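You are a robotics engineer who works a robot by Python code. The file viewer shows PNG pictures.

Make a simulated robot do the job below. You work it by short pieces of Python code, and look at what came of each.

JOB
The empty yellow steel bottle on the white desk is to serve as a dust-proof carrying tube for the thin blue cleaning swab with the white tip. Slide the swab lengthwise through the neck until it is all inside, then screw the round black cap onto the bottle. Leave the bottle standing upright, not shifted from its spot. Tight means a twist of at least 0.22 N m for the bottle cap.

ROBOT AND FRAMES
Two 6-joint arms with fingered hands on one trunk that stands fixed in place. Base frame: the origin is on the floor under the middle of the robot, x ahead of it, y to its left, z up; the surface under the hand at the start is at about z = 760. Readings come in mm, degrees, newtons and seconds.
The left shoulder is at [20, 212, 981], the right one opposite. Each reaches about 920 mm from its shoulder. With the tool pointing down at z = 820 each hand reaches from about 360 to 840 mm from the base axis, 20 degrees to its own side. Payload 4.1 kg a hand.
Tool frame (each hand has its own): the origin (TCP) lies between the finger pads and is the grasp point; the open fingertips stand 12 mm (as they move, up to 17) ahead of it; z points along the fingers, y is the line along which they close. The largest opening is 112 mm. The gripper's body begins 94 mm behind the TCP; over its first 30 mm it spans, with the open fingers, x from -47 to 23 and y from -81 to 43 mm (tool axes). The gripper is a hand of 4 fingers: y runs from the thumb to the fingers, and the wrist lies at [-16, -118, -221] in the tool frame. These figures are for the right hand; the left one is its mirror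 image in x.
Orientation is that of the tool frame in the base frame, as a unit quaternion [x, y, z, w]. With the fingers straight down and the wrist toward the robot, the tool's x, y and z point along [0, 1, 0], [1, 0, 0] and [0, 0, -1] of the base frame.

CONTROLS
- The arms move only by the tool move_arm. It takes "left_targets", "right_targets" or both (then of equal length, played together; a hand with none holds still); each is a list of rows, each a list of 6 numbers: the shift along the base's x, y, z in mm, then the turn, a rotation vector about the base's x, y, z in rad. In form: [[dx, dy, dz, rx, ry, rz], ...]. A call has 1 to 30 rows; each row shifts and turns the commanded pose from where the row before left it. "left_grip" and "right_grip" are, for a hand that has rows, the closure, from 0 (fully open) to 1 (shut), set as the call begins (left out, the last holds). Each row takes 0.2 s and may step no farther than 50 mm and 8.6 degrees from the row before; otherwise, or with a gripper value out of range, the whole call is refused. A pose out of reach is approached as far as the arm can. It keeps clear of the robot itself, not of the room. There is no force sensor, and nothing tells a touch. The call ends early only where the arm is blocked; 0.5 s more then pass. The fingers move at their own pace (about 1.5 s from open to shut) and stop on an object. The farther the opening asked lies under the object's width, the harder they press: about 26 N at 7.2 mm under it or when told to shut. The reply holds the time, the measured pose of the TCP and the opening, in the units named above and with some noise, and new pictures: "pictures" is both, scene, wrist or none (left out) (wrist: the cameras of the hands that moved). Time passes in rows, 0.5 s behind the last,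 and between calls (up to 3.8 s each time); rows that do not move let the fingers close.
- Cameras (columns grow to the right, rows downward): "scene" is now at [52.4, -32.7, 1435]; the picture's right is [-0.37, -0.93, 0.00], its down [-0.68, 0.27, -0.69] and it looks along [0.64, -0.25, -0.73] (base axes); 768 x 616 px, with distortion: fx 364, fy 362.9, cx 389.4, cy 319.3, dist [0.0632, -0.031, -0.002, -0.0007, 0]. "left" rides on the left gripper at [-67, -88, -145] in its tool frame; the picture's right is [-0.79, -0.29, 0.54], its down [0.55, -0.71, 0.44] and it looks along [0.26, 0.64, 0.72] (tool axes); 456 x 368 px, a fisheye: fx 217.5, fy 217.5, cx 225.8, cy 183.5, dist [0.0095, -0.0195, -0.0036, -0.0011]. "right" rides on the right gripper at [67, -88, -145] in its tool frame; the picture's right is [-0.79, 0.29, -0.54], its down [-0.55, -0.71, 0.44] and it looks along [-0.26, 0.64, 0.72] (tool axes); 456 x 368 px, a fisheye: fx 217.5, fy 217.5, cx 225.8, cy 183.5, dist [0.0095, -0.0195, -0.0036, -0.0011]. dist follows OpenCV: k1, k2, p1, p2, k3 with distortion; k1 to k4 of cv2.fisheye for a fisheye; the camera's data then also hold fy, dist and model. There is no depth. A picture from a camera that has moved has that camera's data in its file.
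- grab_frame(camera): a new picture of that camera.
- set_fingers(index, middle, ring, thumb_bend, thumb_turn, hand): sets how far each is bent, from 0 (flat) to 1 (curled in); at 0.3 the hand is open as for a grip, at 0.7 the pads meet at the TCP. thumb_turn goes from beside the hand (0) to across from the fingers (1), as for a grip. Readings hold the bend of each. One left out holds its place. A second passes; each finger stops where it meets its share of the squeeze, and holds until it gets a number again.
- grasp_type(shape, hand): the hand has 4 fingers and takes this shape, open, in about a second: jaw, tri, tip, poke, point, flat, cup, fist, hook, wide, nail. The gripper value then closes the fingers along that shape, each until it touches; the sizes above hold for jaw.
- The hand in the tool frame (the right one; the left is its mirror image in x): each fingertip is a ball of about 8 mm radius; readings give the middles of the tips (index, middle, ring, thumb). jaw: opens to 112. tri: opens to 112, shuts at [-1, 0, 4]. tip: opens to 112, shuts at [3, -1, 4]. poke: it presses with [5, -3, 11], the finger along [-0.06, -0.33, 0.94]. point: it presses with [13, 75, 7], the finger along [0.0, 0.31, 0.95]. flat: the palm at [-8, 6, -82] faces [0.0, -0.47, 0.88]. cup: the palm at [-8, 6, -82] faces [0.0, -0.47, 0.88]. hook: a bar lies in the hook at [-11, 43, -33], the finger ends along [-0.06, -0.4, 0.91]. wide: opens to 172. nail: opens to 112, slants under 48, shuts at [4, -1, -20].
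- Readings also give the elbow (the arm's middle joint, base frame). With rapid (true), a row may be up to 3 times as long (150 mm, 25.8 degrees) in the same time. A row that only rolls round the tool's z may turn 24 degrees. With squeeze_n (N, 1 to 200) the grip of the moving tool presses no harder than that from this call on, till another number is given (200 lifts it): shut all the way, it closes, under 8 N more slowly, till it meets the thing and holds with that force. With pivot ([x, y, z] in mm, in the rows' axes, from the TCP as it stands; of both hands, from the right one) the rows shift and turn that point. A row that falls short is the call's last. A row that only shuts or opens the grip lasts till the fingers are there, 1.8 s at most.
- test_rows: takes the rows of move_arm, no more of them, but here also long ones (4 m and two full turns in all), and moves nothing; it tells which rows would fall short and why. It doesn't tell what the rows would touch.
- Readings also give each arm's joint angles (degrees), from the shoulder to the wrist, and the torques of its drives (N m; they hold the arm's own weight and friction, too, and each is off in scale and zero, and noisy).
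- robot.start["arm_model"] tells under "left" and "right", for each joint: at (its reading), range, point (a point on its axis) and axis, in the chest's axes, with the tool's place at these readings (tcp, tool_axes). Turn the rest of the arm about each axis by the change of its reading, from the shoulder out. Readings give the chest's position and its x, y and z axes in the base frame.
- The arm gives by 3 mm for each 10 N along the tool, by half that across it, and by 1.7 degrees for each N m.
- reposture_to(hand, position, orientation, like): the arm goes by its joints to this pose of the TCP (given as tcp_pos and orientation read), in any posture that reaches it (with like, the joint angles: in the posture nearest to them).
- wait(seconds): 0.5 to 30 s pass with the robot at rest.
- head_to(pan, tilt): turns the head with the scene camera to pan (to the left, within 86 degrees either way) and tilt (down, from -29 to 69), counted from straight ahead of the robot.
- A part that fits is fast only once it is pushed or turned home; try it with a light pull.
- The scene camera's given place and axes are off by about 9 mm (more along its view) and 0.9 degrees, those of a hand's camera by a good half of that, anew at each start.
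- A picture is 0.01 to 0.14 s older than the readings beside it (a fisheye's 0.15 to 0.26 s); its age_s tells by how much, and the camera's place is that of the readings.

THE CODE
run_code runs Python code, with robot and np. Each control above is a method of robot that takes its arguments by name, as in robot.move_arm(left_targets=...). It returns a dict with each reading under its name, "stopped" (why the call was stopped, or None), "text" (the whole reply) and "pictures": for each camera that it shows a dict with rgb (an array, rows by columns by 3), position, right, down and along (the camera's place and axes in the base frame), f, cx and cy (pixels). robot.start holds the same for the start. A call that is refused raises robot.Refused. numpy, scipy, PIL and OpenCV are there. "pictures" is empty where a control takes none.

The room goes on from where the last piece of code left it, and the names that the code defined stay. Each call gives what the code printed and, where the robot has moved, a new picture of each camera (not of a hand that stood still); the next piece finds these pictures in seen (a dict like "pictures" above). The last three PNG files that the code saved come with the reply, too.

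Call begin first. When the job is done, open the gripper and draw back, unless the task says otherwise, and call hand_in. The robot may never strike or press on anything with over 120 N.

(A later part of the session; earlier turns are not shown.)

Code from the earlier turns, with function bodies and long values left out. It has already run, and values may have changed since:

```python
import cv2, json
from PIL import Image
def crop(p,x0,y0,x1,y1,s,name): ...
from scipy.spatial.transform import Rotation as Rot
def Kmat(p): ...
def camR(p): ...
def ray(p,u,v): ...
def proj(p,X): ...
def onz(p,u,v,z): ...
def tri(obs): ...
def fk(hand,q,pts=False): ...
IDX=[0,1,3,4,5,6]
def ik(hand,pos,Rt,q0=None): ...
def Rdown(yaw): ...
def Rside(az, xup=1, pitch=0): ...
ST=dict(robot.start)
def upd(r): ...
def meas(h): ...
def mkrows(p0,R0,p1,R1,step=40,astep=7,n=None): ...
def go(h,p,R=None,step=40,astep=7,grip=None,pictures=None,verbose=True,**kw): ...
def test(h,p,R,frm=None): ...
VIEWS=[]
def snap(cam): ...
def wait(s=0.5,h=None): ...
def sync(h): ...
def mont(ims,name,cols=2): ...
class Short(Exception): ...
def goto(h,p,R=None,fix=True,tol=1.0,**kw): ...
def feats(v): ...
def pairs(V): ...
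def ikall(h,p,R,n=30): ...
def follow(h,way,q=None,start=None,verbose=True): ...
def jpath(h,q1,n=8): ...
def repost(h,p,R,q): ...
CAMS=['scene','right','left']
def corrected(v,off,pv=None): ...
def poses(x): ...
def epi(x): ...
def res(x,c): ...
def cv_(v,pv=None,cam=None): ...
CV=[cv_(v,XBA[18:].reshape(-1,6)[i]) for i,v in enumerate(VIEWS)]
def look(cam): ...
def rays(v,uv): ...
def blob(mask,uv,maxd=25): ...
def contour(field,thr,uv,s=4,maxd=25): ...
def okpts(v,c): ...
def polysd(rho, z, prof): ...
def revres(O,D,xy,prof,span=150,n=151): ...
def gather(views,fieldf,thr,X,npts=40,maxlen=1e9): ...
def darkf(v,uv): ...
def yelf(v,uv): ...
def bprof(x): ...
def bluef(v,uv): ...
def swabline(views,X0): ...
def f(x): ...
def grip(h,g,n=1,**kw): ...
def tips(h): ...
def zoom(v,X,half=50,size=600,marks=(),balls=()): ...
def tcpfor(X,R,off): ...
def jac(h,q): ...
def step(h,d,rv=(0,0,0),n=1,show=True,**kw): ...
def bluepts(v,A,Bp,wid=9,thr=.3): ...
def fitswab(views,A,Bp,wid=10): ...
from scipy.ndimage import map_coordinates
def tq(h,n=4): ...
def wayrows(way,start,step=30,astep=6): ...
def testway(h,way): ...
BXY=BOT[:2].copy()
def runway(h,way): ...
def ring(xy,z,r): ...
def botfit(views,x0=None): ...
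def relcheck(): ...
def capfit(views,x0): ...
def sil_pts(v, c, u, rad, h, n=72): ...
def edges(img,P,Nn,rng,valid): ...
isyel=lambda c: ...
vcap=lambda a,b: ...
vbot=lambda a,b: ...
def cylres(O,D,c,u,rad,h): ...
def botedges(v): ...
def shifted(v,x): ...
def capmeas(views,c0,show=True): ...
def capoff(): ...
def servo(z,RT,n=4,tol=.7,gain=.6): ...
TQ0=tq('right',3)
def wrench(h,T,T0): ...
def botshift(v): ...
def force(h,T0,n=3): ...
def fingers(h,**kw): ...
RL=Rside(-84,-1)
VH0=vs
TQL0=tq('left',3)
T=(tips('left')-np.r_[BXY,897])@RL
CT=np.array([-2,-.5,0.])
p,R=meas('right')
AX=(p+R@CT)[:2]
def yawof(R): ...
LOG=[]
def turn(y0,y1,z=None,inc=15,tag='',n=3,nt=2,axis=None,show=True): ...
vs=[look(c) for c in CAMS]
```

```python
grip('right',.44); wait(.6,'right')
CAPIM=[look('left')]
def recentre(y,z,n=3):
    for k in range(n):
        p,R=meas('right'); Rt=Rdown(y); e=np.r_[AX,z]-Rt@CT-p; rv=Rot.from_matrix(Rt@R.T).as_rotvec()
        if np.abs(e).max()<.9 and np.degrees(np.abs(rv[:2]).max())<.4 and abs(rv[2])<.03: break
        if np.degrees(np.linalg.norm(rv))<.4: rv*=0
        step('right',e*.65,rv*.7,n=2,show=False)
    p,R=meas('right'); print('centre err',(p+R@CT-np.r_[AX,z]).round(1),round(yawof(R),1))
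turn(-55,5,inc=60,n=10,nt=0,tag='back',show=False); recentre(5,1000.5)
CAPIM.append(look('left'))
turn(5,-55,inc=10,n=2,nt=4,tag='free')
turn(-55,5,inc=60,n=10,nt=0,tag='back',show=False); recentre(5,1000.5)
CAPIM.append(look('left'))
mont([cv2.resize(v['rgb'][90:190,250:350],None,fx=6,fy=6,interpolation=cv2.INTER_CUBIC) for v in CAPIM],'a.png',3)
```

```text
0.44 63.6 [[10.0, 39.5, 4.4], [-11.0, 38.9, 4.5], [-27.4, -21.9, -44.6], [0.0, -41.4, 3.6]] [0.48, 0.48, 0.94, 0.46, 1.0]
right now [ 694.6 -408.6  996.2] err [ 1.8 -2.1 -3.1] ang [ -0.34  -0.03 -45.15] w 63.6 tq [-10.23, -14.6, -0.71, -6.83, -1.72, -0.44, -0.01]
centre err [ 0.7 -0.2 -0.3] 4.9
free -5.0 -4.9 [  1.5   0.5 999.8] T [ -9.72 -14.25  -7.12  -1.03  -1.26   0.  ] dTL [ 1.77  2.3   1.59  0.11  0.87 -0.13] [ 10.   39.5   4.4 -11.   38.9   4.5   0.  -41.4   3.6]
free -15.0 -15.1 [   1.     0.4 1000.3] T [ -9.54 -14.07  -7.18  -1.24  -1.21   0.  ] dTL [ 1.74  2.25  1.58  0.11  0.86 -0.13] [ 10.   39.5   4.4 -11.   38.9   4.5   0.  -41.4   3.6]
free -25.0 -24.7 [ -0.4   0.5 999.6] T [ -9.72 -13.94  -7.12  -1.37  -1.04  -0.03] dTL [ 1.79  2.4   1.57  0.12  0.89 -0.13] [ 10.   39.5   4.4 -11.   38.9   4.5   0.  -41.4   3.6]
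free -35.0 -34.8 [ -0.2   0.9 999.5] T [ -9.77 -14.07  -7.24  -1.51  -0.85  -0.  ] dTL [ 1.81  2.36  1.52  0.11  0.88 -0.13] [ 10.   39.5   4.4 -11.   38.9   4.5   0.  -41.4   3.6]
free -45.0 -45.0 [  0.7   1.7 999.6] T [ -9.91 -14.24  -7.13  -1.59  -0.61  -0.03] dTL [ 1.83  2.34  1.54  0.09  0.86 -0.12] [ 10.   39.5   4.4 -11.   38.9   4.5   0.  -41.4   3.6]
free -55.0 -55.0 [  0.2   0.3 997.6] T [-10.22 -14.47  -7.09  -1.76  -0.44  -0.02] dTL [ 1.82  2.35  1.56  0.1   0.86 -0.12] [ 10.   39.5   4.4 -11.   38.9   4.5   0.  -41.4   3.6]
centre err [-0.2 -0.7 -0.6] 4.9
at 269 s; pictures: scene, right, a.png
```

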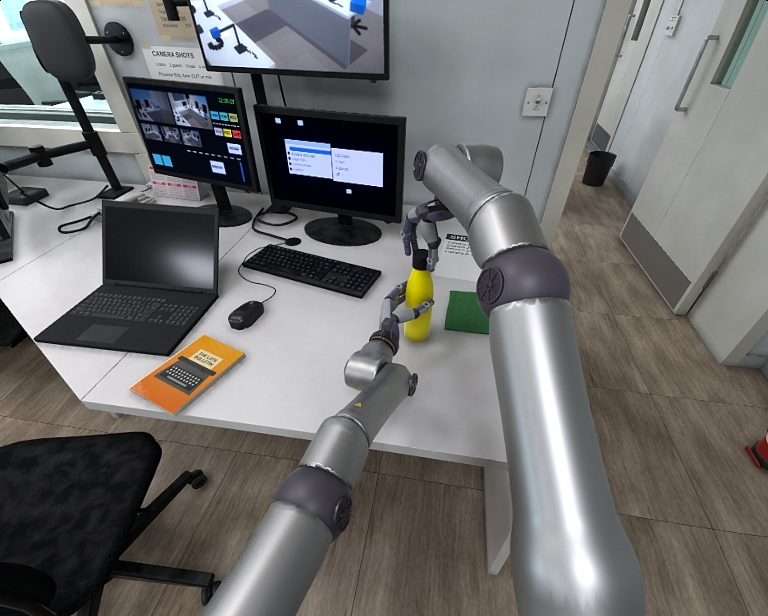

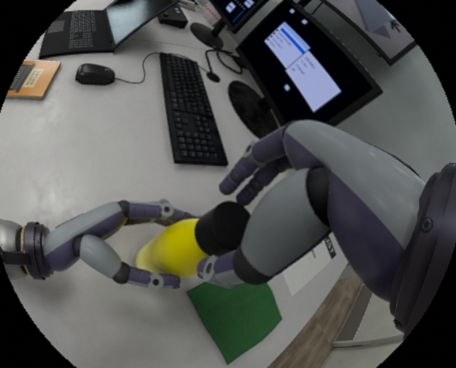

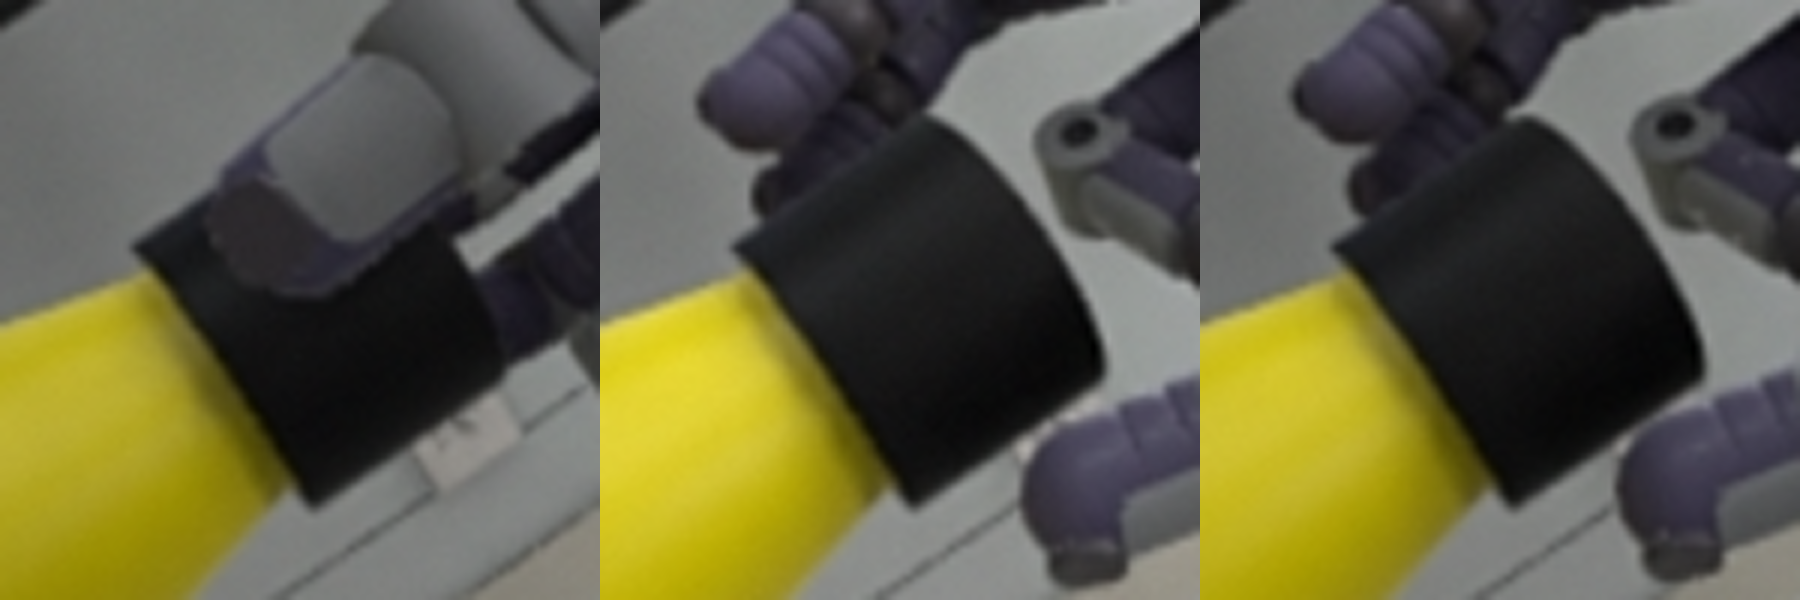

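```python
FR=[l for l in LOG if l['tag']=='free']; fy=np.array([l['yaw'] for l in FR]); fT=np.array([l['T'] for l in FR])
PF=[np.polyfit(fy,fT[:,i],2 if i<6 else 0) for i in range(7)]
base=lambda y:np.array([np.polyval(c,y) for c in PF])
def wr(l):
    Jm=jac('right',l['q']); dT=(l['T']-base(l['yaw']))[IDX]; w=1/np.array([.2,.2,.15,.06,.05,.025])
    A=np.vstack([Jm.T*w[:,None],np.diag([0,0,0,1/.1,1/.1,0])]); return np.linalg.lstsq(A,np.r_[dT*w,np.zeros(6)],rcond=None)[0]
for l in LOG:
    if l['tag'] in('s1','free'): print(l['tag'],round(l['yaw']),wr(l).round(2))
def capheight(v):
    # cap's lower edge along the bottle axis, and the bottle's outline, in px
    img=v['rgb'].astype(float); u=np.array([.83,-.56]); w_=np.array([.56,.83]); c=np.array([286.,152.]); s=np.arange(-8,8.01,.1); out=[]
    for k in np.arange(-12,12.1,2):
        xy=c+k*w_+s[:,None]*u; g=map_coordinates(img[...,:2].mean(2),xy[:,::-1].T,order=1); gs=-np.gradient(g); i=np.convolve(gs,np.ones(15),'same').argmax()
        sl=slice(max(i-15,0),i+16); ww=np.clip(gs[sl],0,None); out.append((s[sl]*ww).sum()/ww.sum())
    return np.mean(out)*.87
print([round(capheight(v),2) for v in CAPIM])
def stroke(tag,sq=18,lim=.38,y0=5,y1=-55,inc=10,press=1.2,nt=2):
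    grip('right',1,squeeze_n=sq); wait(.6); step('right',[0,0,-press],show=False)
    y=y0; M=[]
    while y>y1+.1:
        turn(y,y-inc,z=-.08*inc/10,inc=inc,n=2,nt=nt,tag=tag,show=False); y-=inc; l=LOG[-1]; W=wr(l); M.append(W[5])
        print(tag,y,round(l['yaw'],1),'F',W[:3].round(1),'Mz',W[5].round(2),'T7',l['T'][6].round(2),'z',l['p'][2],'tips x',np.array(l['tips'])[[0,1,3],0],'L',np.array(l['ltips'])[[0,1,3],2])
        if abs(W[5])>lim: break
    return y,M
def back(y,y0=5,z=1000.):
    grip('right',.44); wait(.5); turn(y,y0,inc=max(y0-y,1),n=max(1,int((y0-y)/6)),nt=0,tag='back',show=False); recentre(y0,z); wait(.5)
    CAPIM.append(look('left')); print('cap height',[round(capheight(v),2) for v in CAPIM])
y,M=stroke('s2')
if abs(M[-1])<.38: back(y)
```

```text
s1 -25 [-0.63  2.1  -3.96  0.08 -0.06 -0.06]
s1 -40 [-1.09  2.16 -2.79  0.02 -0.01 -0.09]
s1 -54 [-0.61  0.59 -4.83  0.13 -0.06  0.  ]
free -5 [-0.11  0.09  0.04  0.    0.   -0.02]
free -15 [ 0.2  -0.15 -0.06 -0.   -0.   -0.02]
free -25 [ 0.02  0.08 -0.06 -0.02  0.    0.01]
free -35 [-0.02  0.01  0.09  0.    0.01 -0.01]
free -45 [-0.26  0.01  0.01  0.02 -0.    0.02]
free -55 [ 0.12 -0.03 -0.02 -0.01  0.    0.01]
[np.float64(0.88), np.float64(0.87), np.float64(0.86)]
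1 34.4 [[8.4, 23.5, 4.1], [-11.2, 23.9, 4.2], [-26.7, -21.6, -49.1], [-0.2, -27.9, 2.9]] [0.59, 0.58, 0.96, 0.57, 1.0]
s2 -5 -5.0 F [-0.9  1.4  0.7] Mz -0.06 T7 0.06 z 998.1 tips x [  7.4 -10.8  -0.4] L [1.2 5.2 3.1]
s2 -15 -15.3 F [-0.9  0.8  0.2] Mz -0.08 T7 0.05 z 998.0 tips x [  7.4 -11.4  -0.4] L [1.2 5.2 3.1]
s2 -25 -25.0 F [-1.   0.3  0.5] Mz -0.12 T7 0.03 z 998.9 tips x [  7.4 -11.4  -0.4] L [1.2 5.2 3.1]
s2 -35 -35.2 F [-1.6  0.3 -0.1] Mz -0.07 T7 -0.02 z 998.8 tips x [  8.9 -11.4  -0.4] L [1.2 5.2 3.1]
s2 -45 -45.2 F [-1.   1.1  0.7] Mz -0.13 T7 0.03 z 999.2 tips x [  7.6 -11.4  -0.4] L [1.2 5.2 3.1]
s2 -55 -55.1 F [0.2 0.5 0.7] Mz -0.06 T7 0.05 z 999.2 tips x [  7.7 -11.4  -0.4] L [1.2 5.2 3.1]
0.44 64.0 [[9.7, 38.4, 5.7], [-11.1, 39.8, 5.1], [-26.8, -21.1, -45.6], [-0.1, -41.0, 3.6]] [0.47, 0.47, 0.94, 0.46, 1.0]
centre err [-0.5 -0.6 -0.1] 4.9
cap height [np.float64(0.88), np.float64(0.87), np.float64(0.86), np.float64(0.05)]
at 287 s; pictures: scene
```

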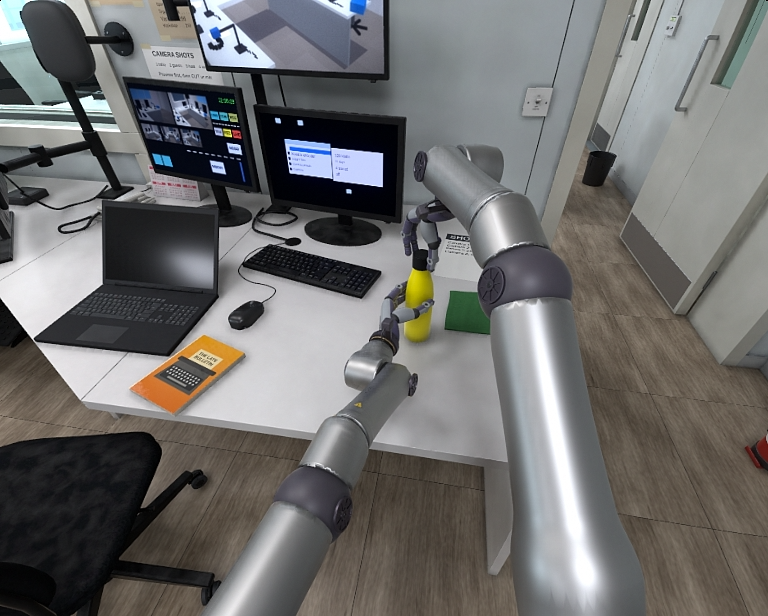

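```python
for k,z in(('s3',999.3),('s4',998.6)):
    y,M=stroke(k,press=2.2)
    if abs(M[-1])>=.38: break
    back(y,z=z)
mont([cv2.resize(v['rgb'][90:190,250:350],None,fx=5,fy=5,interpolation=cv2.INTER_CUBIC) for v in CAPIM[2:]],'a.png',4)
```

```text
1 33.3 [[7.3, 22.4, 5.4], [-11.0, 23.4, 5.0], [-27.2, -21.3, -46.8], [0.1, -30.3, 3.2]] [0.59, 0.59, 0.94, 0.56, 1.0]
s3 -5 -5.1 F [-2.2 -0.3 -2.3] Mz -0.06 T7 -0.02 z 997.1 tips x [  7.8 -11.   -0.2] L [1.2 5.2 3.1]
s3 -15 -15.1 F [-1.1  0.1 -1.9] Mz -0.11 T7 0.03 z 998.4 tips x [  7.8 -11.   -0.2] L [1.2 5.2 3.1]
s3 -25 -24.9 F [-2.6  0.8 -2. ] Mz -0.05 T7 -0.05 z 998.3 tips x [  7.8 -11.    0.3] L [1.2 5.2 3.1]
s3 -35 -35.1 F [-2.1 -0.1 -2.3] Mz -0.11 T7 -0.02 z 998.5 tips x [  7.8 -11.    0.3] L [1.2 5.2 3.1]
s3 -45 -45.1 F [-3.1  1.6 -1.9] Mz -0.11 T7 -0.02 z 998.4 tips x [  7.8 -11.    0.3] L [1.2 5.2 3.1]
s3 -55 -54.8 F [-2.3  1.8 -2.1] Mz -0.08 T7 -0.02 z 997.5 tips x [  7.8 -11.    0.3] L [1.2 5.2 3.1]
0.44 62.5 [[10.5, 39.2, 3.9], [-11.2, 39.2, 3.9], [-27.4, -21.9, -46.4], [-0.2, -40.1, 3.5]] [0.48, 0.48, 0.94, 0.48, 1.0]
centre err [-0.1 -0.8 -0.7] 4.8
cap height [np.float64(0.88), np.float64(0.87), np.float64(0.86), np.float64(0.05), np.float64(-0.6)]
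1 34.3 [[8.4, 23.7, 3.8], [-10.7, 22.4, 4.5], [-27.0, -22.8, -54.4], [0.5, -27.9, 2.6]] [0.59, 0.59, 0.98, 0.56, 1.0]
s4 -5 -4.9 F [-0.3  0.5 -2. ] Mz -0.06 T7 0.06 z 997.1 tips x [  8.3 -10.7   0.5] L [1.2 5.2 3.1]
s4 -15 -14.9 F [ 2.6 -1.2 -2.5] Mz -0.05 T7 0.04 z 996.2 tips x [  8.3 -10.7   0.5] L [1.2 5.2 3.1]
s4 -25 -25.0 F [-0.9  0.9 -1.8] Mz -0.07 T7 0.02 z 996.1 tips x [  8.3 -10.7   0. ] L [1.2 5.2 3.1]
s4 -35 -35.2 F [-0.3  0.3 -0.4] Mz -0.1 T7 0.04 z 996.2 tips x [  7.9 -10.7   0. ] L [1.2 5.2 3.1]
s4 -45 -45.1 F [ 2.   0.1 -0.4] Mz -0.08 T7 0.12 z 996.3 tips x [  7.9 -10.7   0.2] L [1.2 5.2 3.1]
s4 -55 -55.1 F [ 1.9  0.6 -1.5] Mz -0.04 T7 0.14 z 996.1 tips x [  7.9 -10.7   0.9] L [1.2 5.2 3.1]
0.44 62.6 [[9.3, 39.2, 5.5], [-10.9, 38.8, 3.7], [-26.5, -21.8, -46.1], [0.3, -40.9, 2.6]] [0.48, 0.48, 0.94, 0.47, 1.0]
centre err [ 0.5 -0.3  0.3] 4.8
cap height [np.float64(0.88), np.float64(0.87), np.float64(0.86), np.float64(0.05), np.float64(-0.6), np.float64(-1.41)]
at 326 s; pictures: scene, a.png
```

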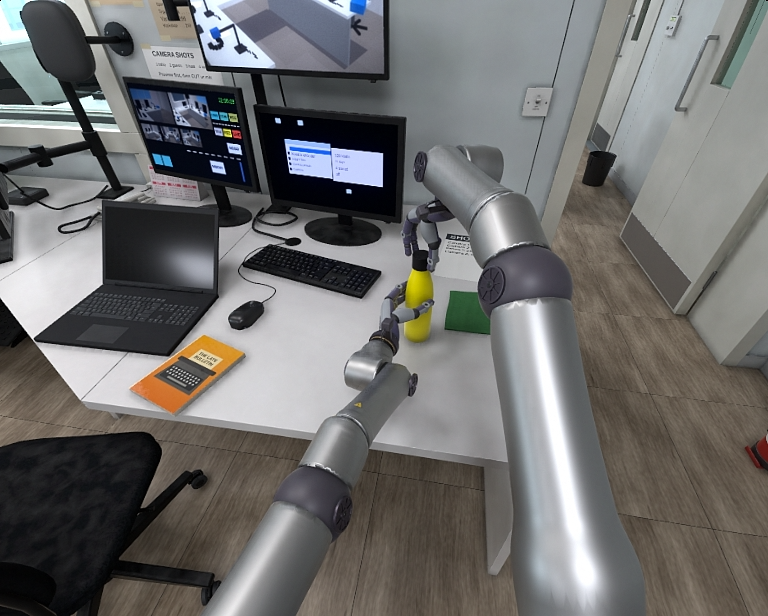

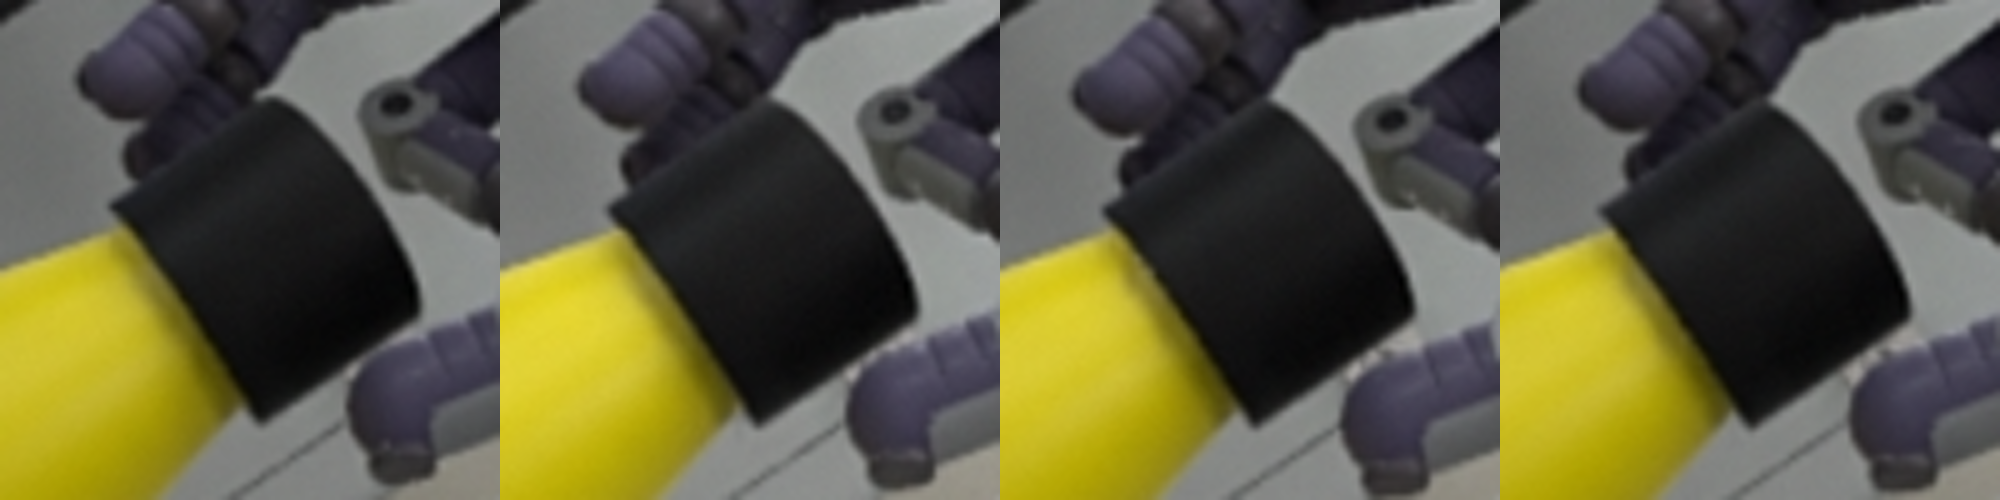

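```python
for k,z in(('s5',997.8),('s6',997.1)):
    y,M=stroke(k,press=2.0)
    if abs(M[-1])>=.38: break
    back(y,z=z)
    if max(np.abs(M))>.2: break
```

```text
1 35.3 [[7.9, 23.6, 4.9], [-10.9, 23.1, 3.3], [-26.6, -24.2, -53.5], [-0.1, -28.2, 3.0]] [0.59, 0.59, 0.98, 0.55, 1.0]
s5 -5 -5.2 F [ 0.5 -0.8 -1.8] Mz 0.05 T7 -0.06 z 998.4 tips x [  7.9 -10.9  -0.1] L [1.2 5.2 4.1]
s5 -15 -15.0 F [ 2.7 -0.9 -1.6] Mz -0.05 T7 0.06 z 999.0 tips x [  7.8 -10.9  -0.1] L [1.2 5.2 4.1]
s5 -25 -24.7 F [ 1.6 -2.4 -2.9] Mz -0.15 T7 0.09 z 998.8 tips x [  7.8 -10.9  -1. ] L [1.2 5.2 4.1]
s5 -35 -34.7 F [ 2.3 -1.7 -0.8] Mz -0.32 T7 0.28 z 997.0 tips x [  7.8 -10.9  -1.1] L [1.2 5.2 3.5]
s5 -45 -44.7 F [ 4.  -3.2 -1.6] Mz -0.46 T7 0.47 z 996.8 tips x [  7.8 -10.9  -1.1] L [1.2 5.2 3.1]
at 338 s; pictures: scene, right
```

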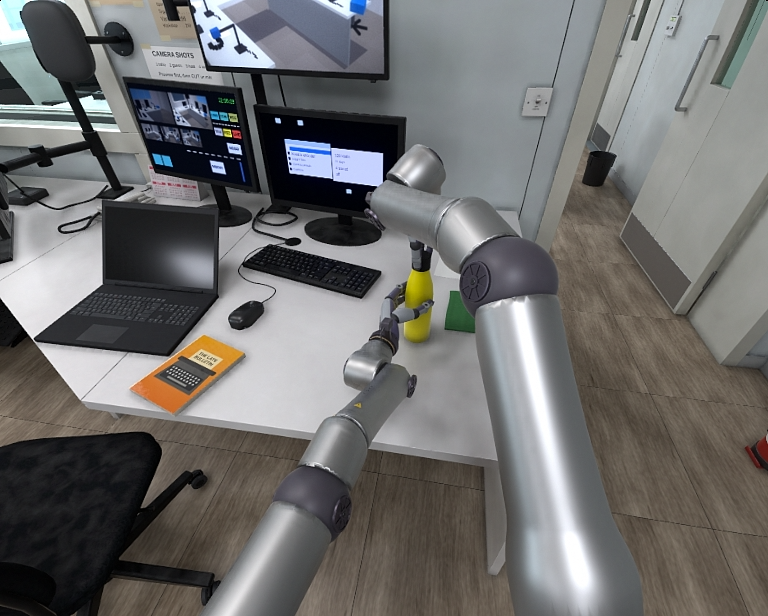

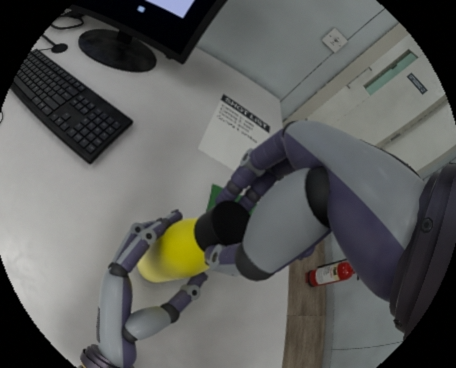

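```python
def wnow(n=6):
    T=tq('right',n); p,R=meas('right'); return wr(dict(q=ST['right_joint angles'],T=T,yaw=yawof(R))),T
W,T=wnow(); print('held',W.round(2),T.round(2))
grip('right',.44); wait(.5)
W,T=wnow(); print('released',W.round(2),T.round(2))
turn(-45,5,inc=50,n=8,nt=0,tag='back',show=False); recentre(5,998); wait(.5)
CAPIM.append(look('left')); print('cap height',[round(capheight(v),2) for v in CAPIM])
mont([cv2.resize(v['rgb'][90:190,250:350],None,fx=5,fy=5,interpolation=cv2.INTER_CUBIC) for v in (CAPIM[2],CAPIM[-1])],'a.png',2)
```

```text
held [ 4.33 -2.92 -1.39  0.02 -0.04 -0.48] [ -8.06 -14.02  -0.79  -7.73  -1.98  -1.07   0.5 ]
0.44 61.7 [[9.4, 38.9, 3.6], [-10.4, 38.9, 4.2], [-26.2, -21.4, -46.0], [0.5, -39.6, 3.1]] [0.48, 0.48, 0.94, 0.48, 1.0]
released [-0.16  0.15 -0.03 -0.01  0.01 -0.02] [-10.   -14.15  -0.73  -7.12  -1.61  -0.59  -0.01]
centre err [0.5 0.2 0.8] 4.9
cap height [np.float64(0.88), np.float64(0.87), np.float64(0.86), np.float64(0.05), np.float64(-0.6), np.float64(-1.41), np.float64(-1.69)]
at 350 s; pictures: scene, right, a.png
```

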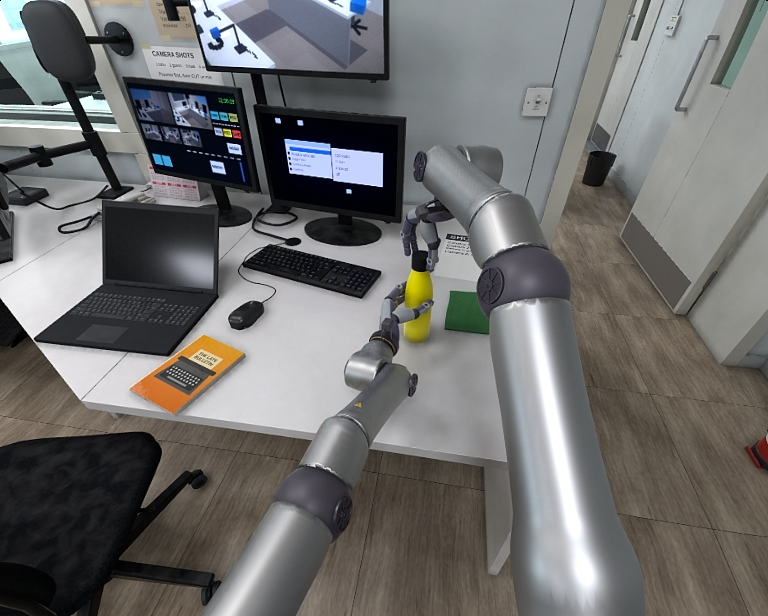

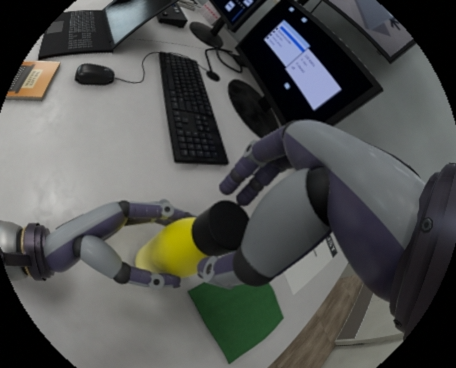

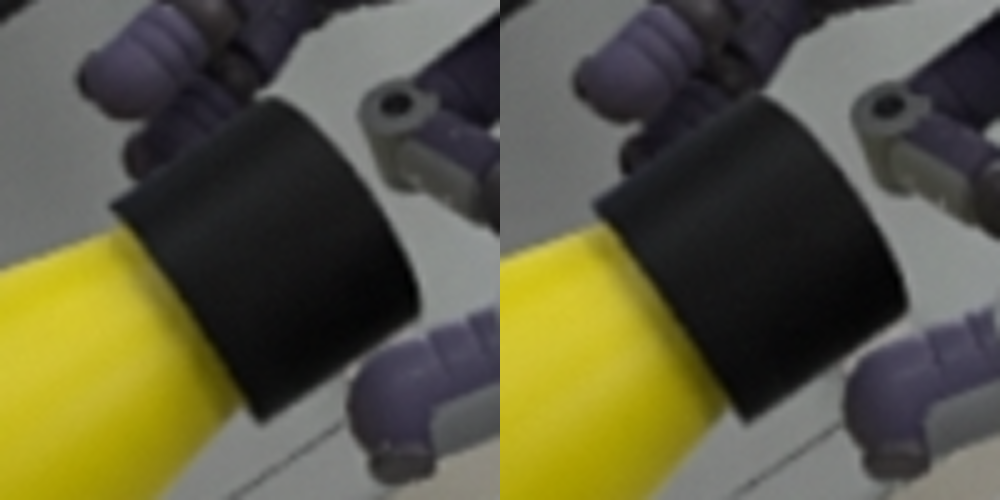

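```python
y,M=stroke('chk',lim=.33,y1=-25,inc=3,press=1.0,nt=3)
grip('right',.40); wait(.6)
CAPIM.append(look('left')); print('cap height',[round(capheight(v),2) for v in CAPIM])
```

```text
1 35.6 [[8.2, 23.4, 3.9], [-11.7, 21.6, 4.3], [-27.1, -21.1, -45.7], [-0.1, -30.1, 3.7]] [0.59, 0.6, 0.94, 0.55, 1.0]
chk 2 2.1 F [-2.8  0.3 -1.8] Mz -0.13 T7 0.09 z 998.5 tips x [  8.3 -10.9  -0.7] L [1.2 4.5 3.1]
chk -1 -0.5 F [-2.  -0.3 -2.7] Mz -0.26 T7 0.18 z 998.4 tips x [  8.3 -10.5  -1.5] L [1.2 4.5 3.1]
chk -4 -3.4 F [-1.9  0.2 -2.7] Mz -0.5 T7 0.36 z 998.2 tips x [  8.3 -10.5  -1.5] L [1.  4.5 3.1]
0.4 66.6 [[9.7, 41.0, 5.4], [-11.1, 40.7, 4.7], [-26.8, -22.8, -47.1], [0.5, -42.7, 3.2]] [0.46, 0.46, 0.94, 0.46, 1.0]
cap height [np.float64(0.88), np.float64(0.87), np.float64(0.86), np.float64(0.05), np.float64(-0.6), np.float64(-1.41), np.float64(-1.69), np.float64(-1.54)]
at 361 s; pictures: scene, right
```

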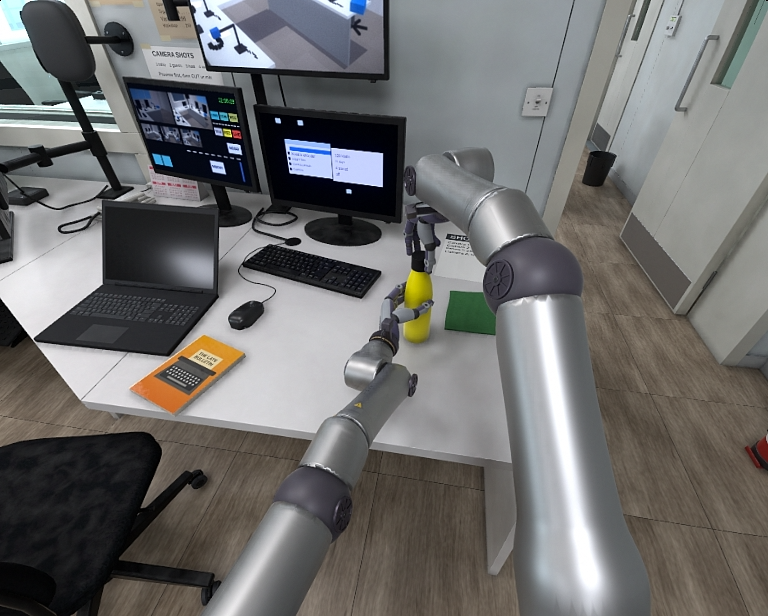

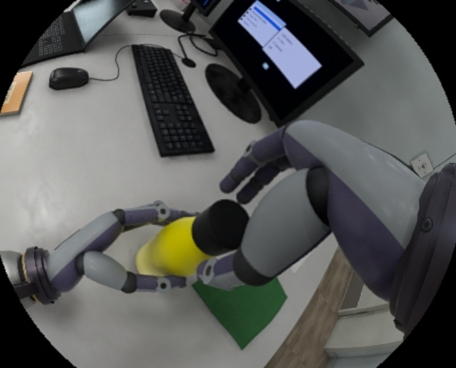

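```python
fingers('left',index=.245,middle=.255,ring=.23,thumb_bend=.63); wait(1)
fingers('left',index=.17,middle=.19,ring=.18,thumb_bend=.52); wait(1)
T=(tips('left')-np.r_[BXY,897])@RL; print(T,np.hypot(T[:,1],T[:,2])-40.2)
vs=[look(c) for c in CAMS]
mont([zoom(v,[*BXY,897],90,600,ring(BXY,897,32.2)+ring(BXY,763,30),tips('left')) for v in vs],'a.png',3)
```

```text
[0.25, 0.25, 0.23, 0.63, 1.0] [[-13.3, 72.4, -0.8], [10.6, 73.4, 3.3], [34.9, 75.8, -3.7], [0.4, -19.2, 2.1]]
[0.18, 0.19, 0.18, 0.38, 1.0] [[-14.0, 84.5, -5.9], [10.6, 84.5, 0.3], [36.0, 84.1, -7.1], [0.5, -33.9, 3.2]]
[[-13.226  56.436  -6.873]
 [ 11.38   56.44   -0.699]
 [ 36.772  55.983  -8.124]
 [ -0.032 -65.137   2.44 ]] [16.653 16.244 16.37  24.983]
at 366 s; pictures: scene, left, a.png
```

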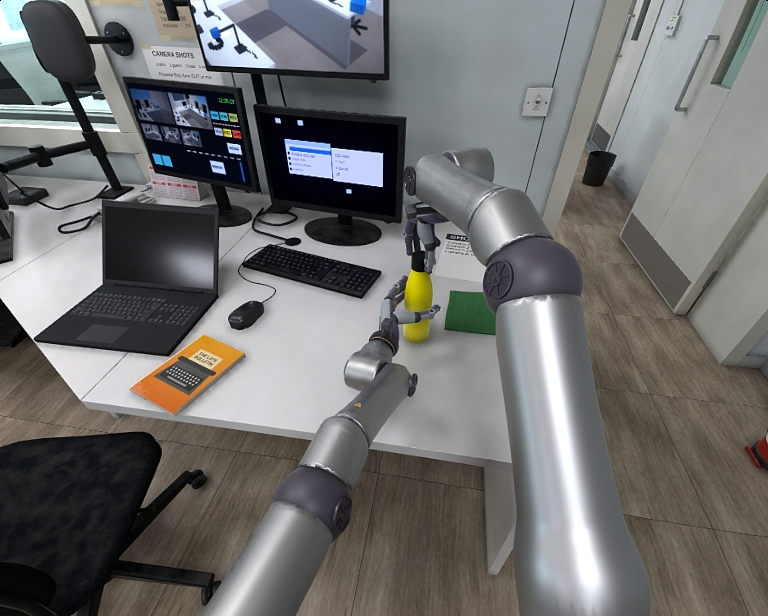

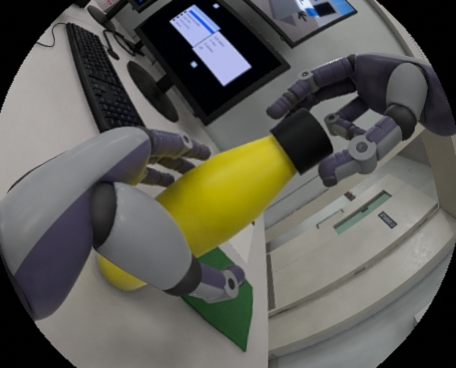

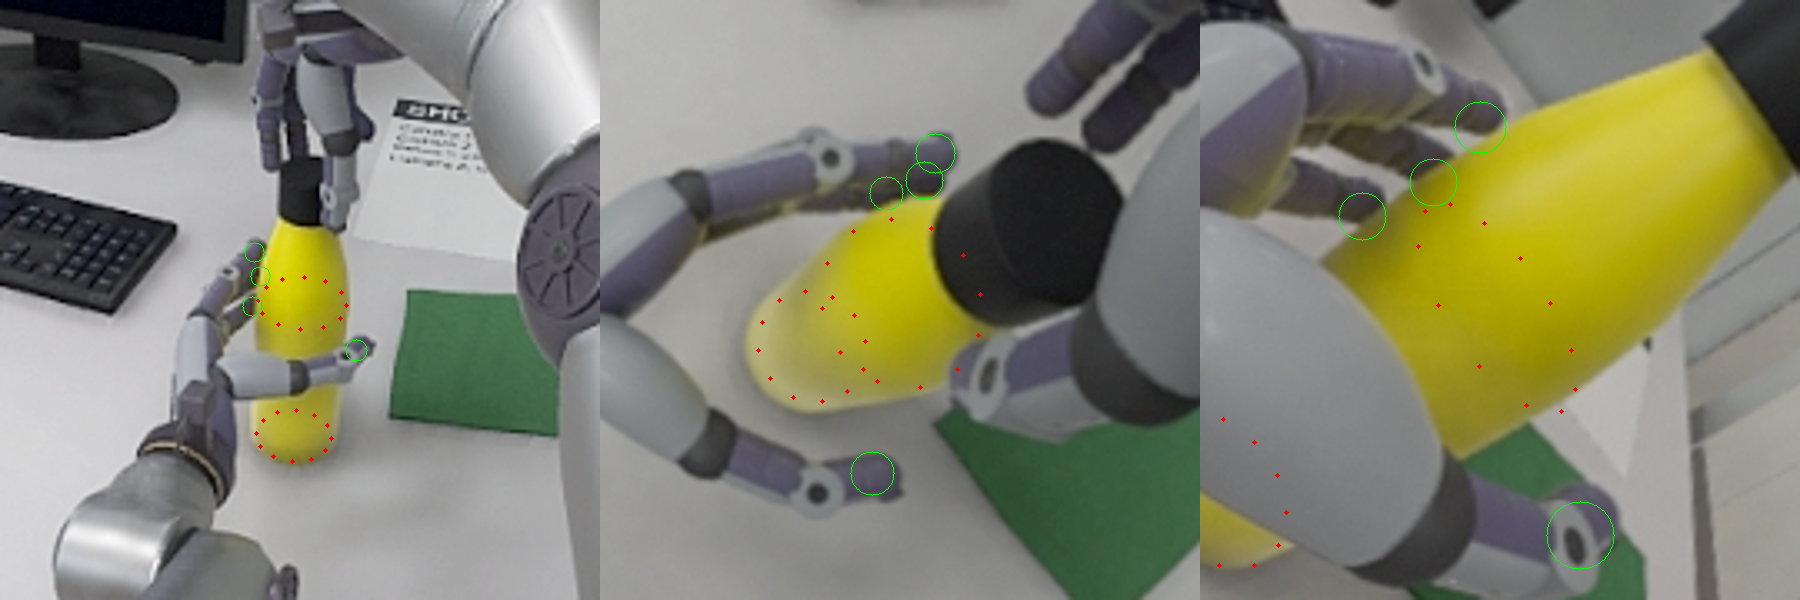

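```python
p,R=meas('left'); goto('left',p-130*RL[:,2],RL,step=12,fix=False)
p,R=meas('right'); goto('right',p+[0,0,60],R,step=10,fix=False)
goto('right',[560,-470,1110],Rdown(-10),step=25,fix=False)
goto('right',[420,-520,1120],Rdown(-20),step=30,fix=False)
goto('left',[630,-130,980],Rside(-80,-1),step=25,fix=False)
for h in('left','right'): upd(robot.grasp_type(shape='jaw',hand=h))
wait(1.5); print(ST['left_grip_width'],ST['right_grip_width'])
vs=[look(c) for c in CAMS]
print('bottle shift before/after (scene)',botshift(CV[25]).round(1),botshift(vs[0]).round(1))
mont([zoom(v,[*BXY,885],75,500) for v in (CV[25],vs[0],vs[1],vs[2])],'a.png',4)
df=cv2.absdiff(cv2.GaussianBlur(VIEWS[25]['rgb'],(3,3),0),cv2.GaussianBlur(vs[0]['rgb'],(3,3),0)); Image.fromarray(np.clip(df.astype(int)*3,0,255).astype(np.uint8)).save('b.png')
```

```text
left at [ 650.7 -281.6  895.4] err [ 1.5  3.2 -0.9] ang [ 0.06 -0.05 -0.09] w 113.9 q [-31.9, 78.3, 0.0, 76.7, -16.7, -51.3, 83.2]
right at [ 692.  -407.2 1058. ] err [-1.5 -0.1  0.8] ang [-0.   -0.    0.08] w 67.6 q [3.0, 49.4, 0.0, 23.1, -17.4, 68.8, -5.0]
right at [ 560.7 -470.3 1106.8] err [ 0.7 -0.3 -3.2] ang [ 0.15 -0.18 -0.3 ] w 67.6 q [8.2, 19.0, 0.0, 67.9, -20.7, 52.9, 1.9]
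right at [ 420.6 -519.4 1124.2] err [0.6 0.6 4.2] ang [-0.41 -0.01  0.46] w 67.6 q [15.7, -0.9, 0.0, 90.0, -23.5, 48.7, 6.3]
left at [ 630.7 -131.8  982.6] err [ 0.7 -1.8  2.6] ang [ 0.15 -0.45 -0.02] w 126.9 q [-23.2, 55.1, 0.0, 106.2, -20.6, -59.0, 81.5]
110.4 111.9
bottle shift before/after (scene) [ 0.9 -1.2  0.1  3.8] [-0.1 -3.2  0.2 10. ]
at 379 s; pictures: scene, right, left, a.png, b.png
```

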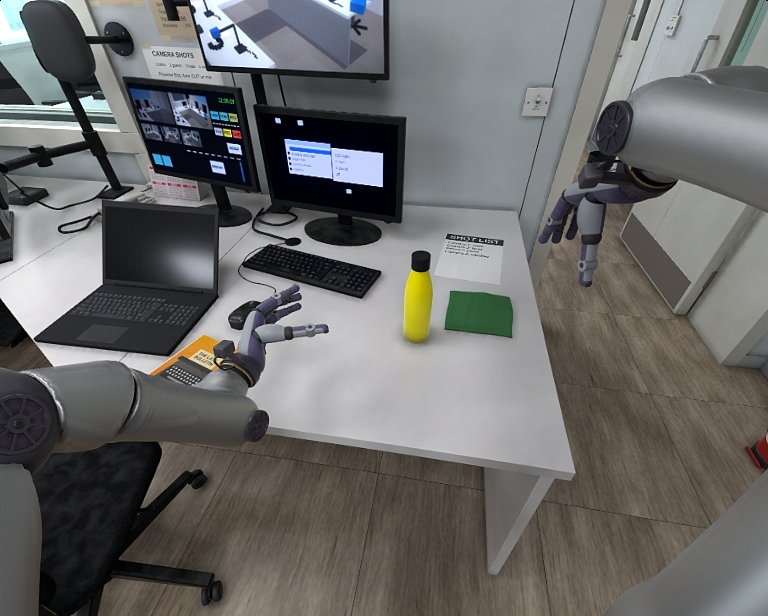

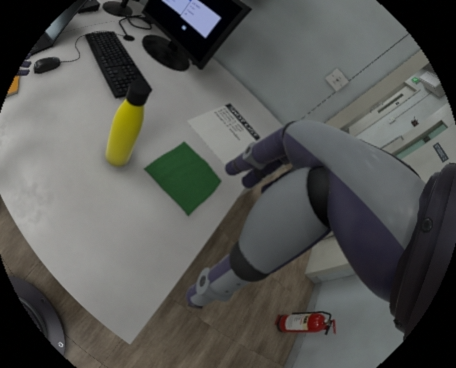

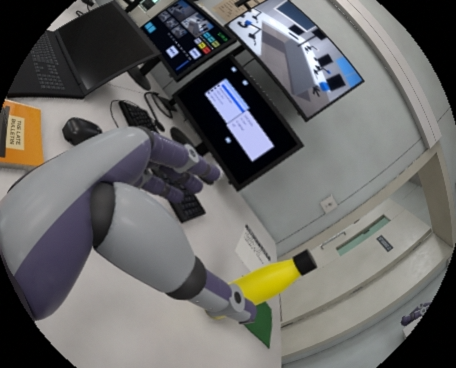

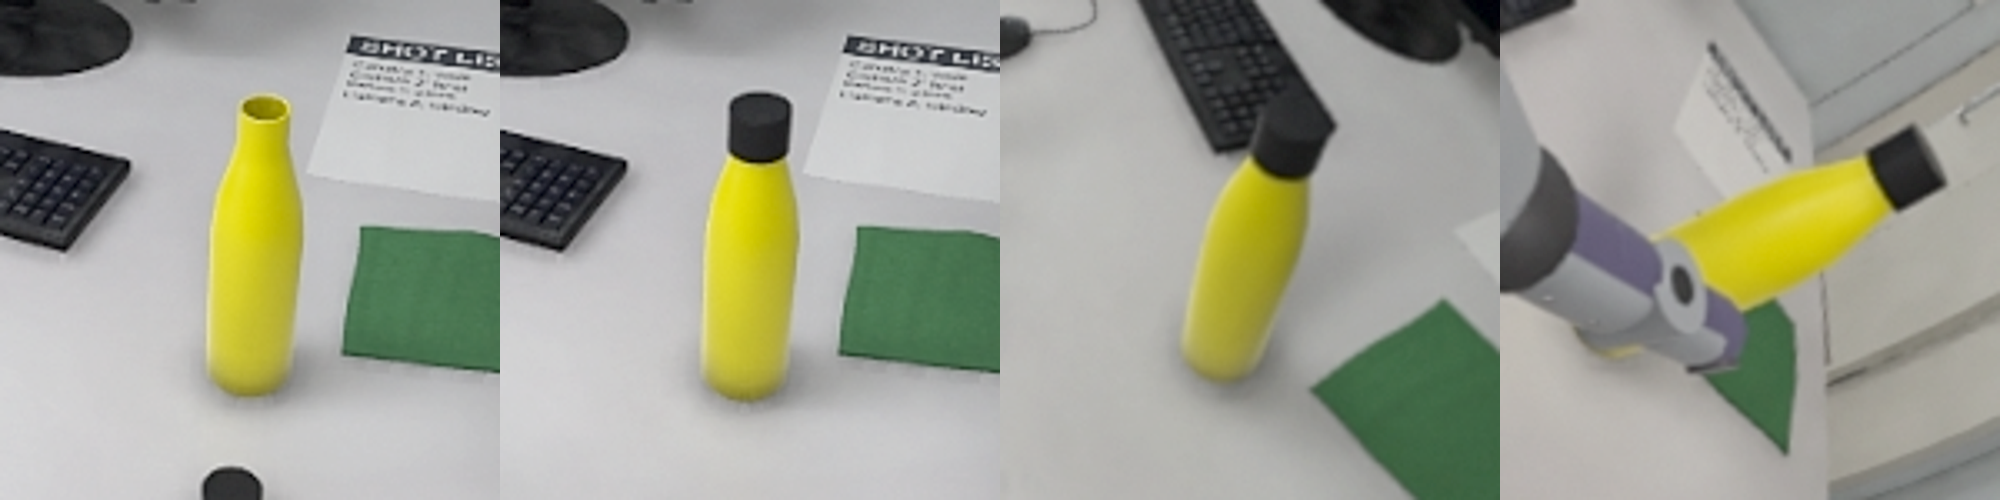

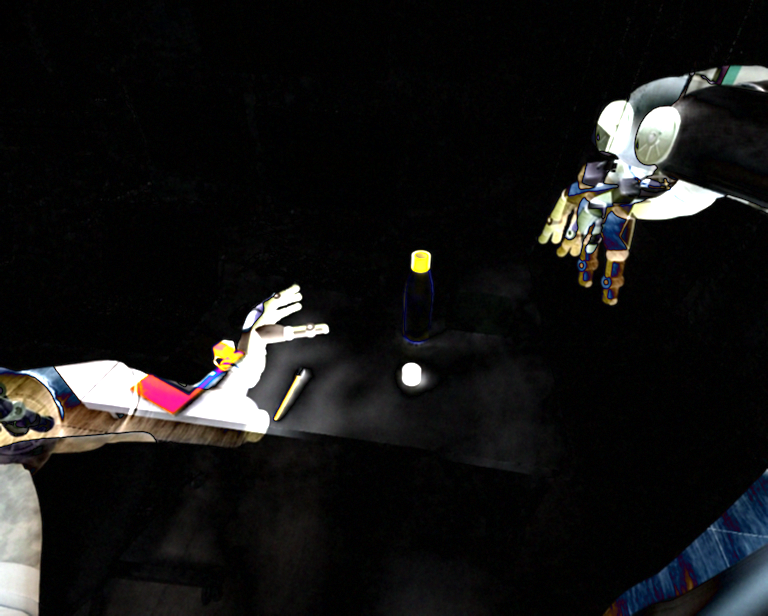

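Request:
hand_in()

```text
Handed in.
```

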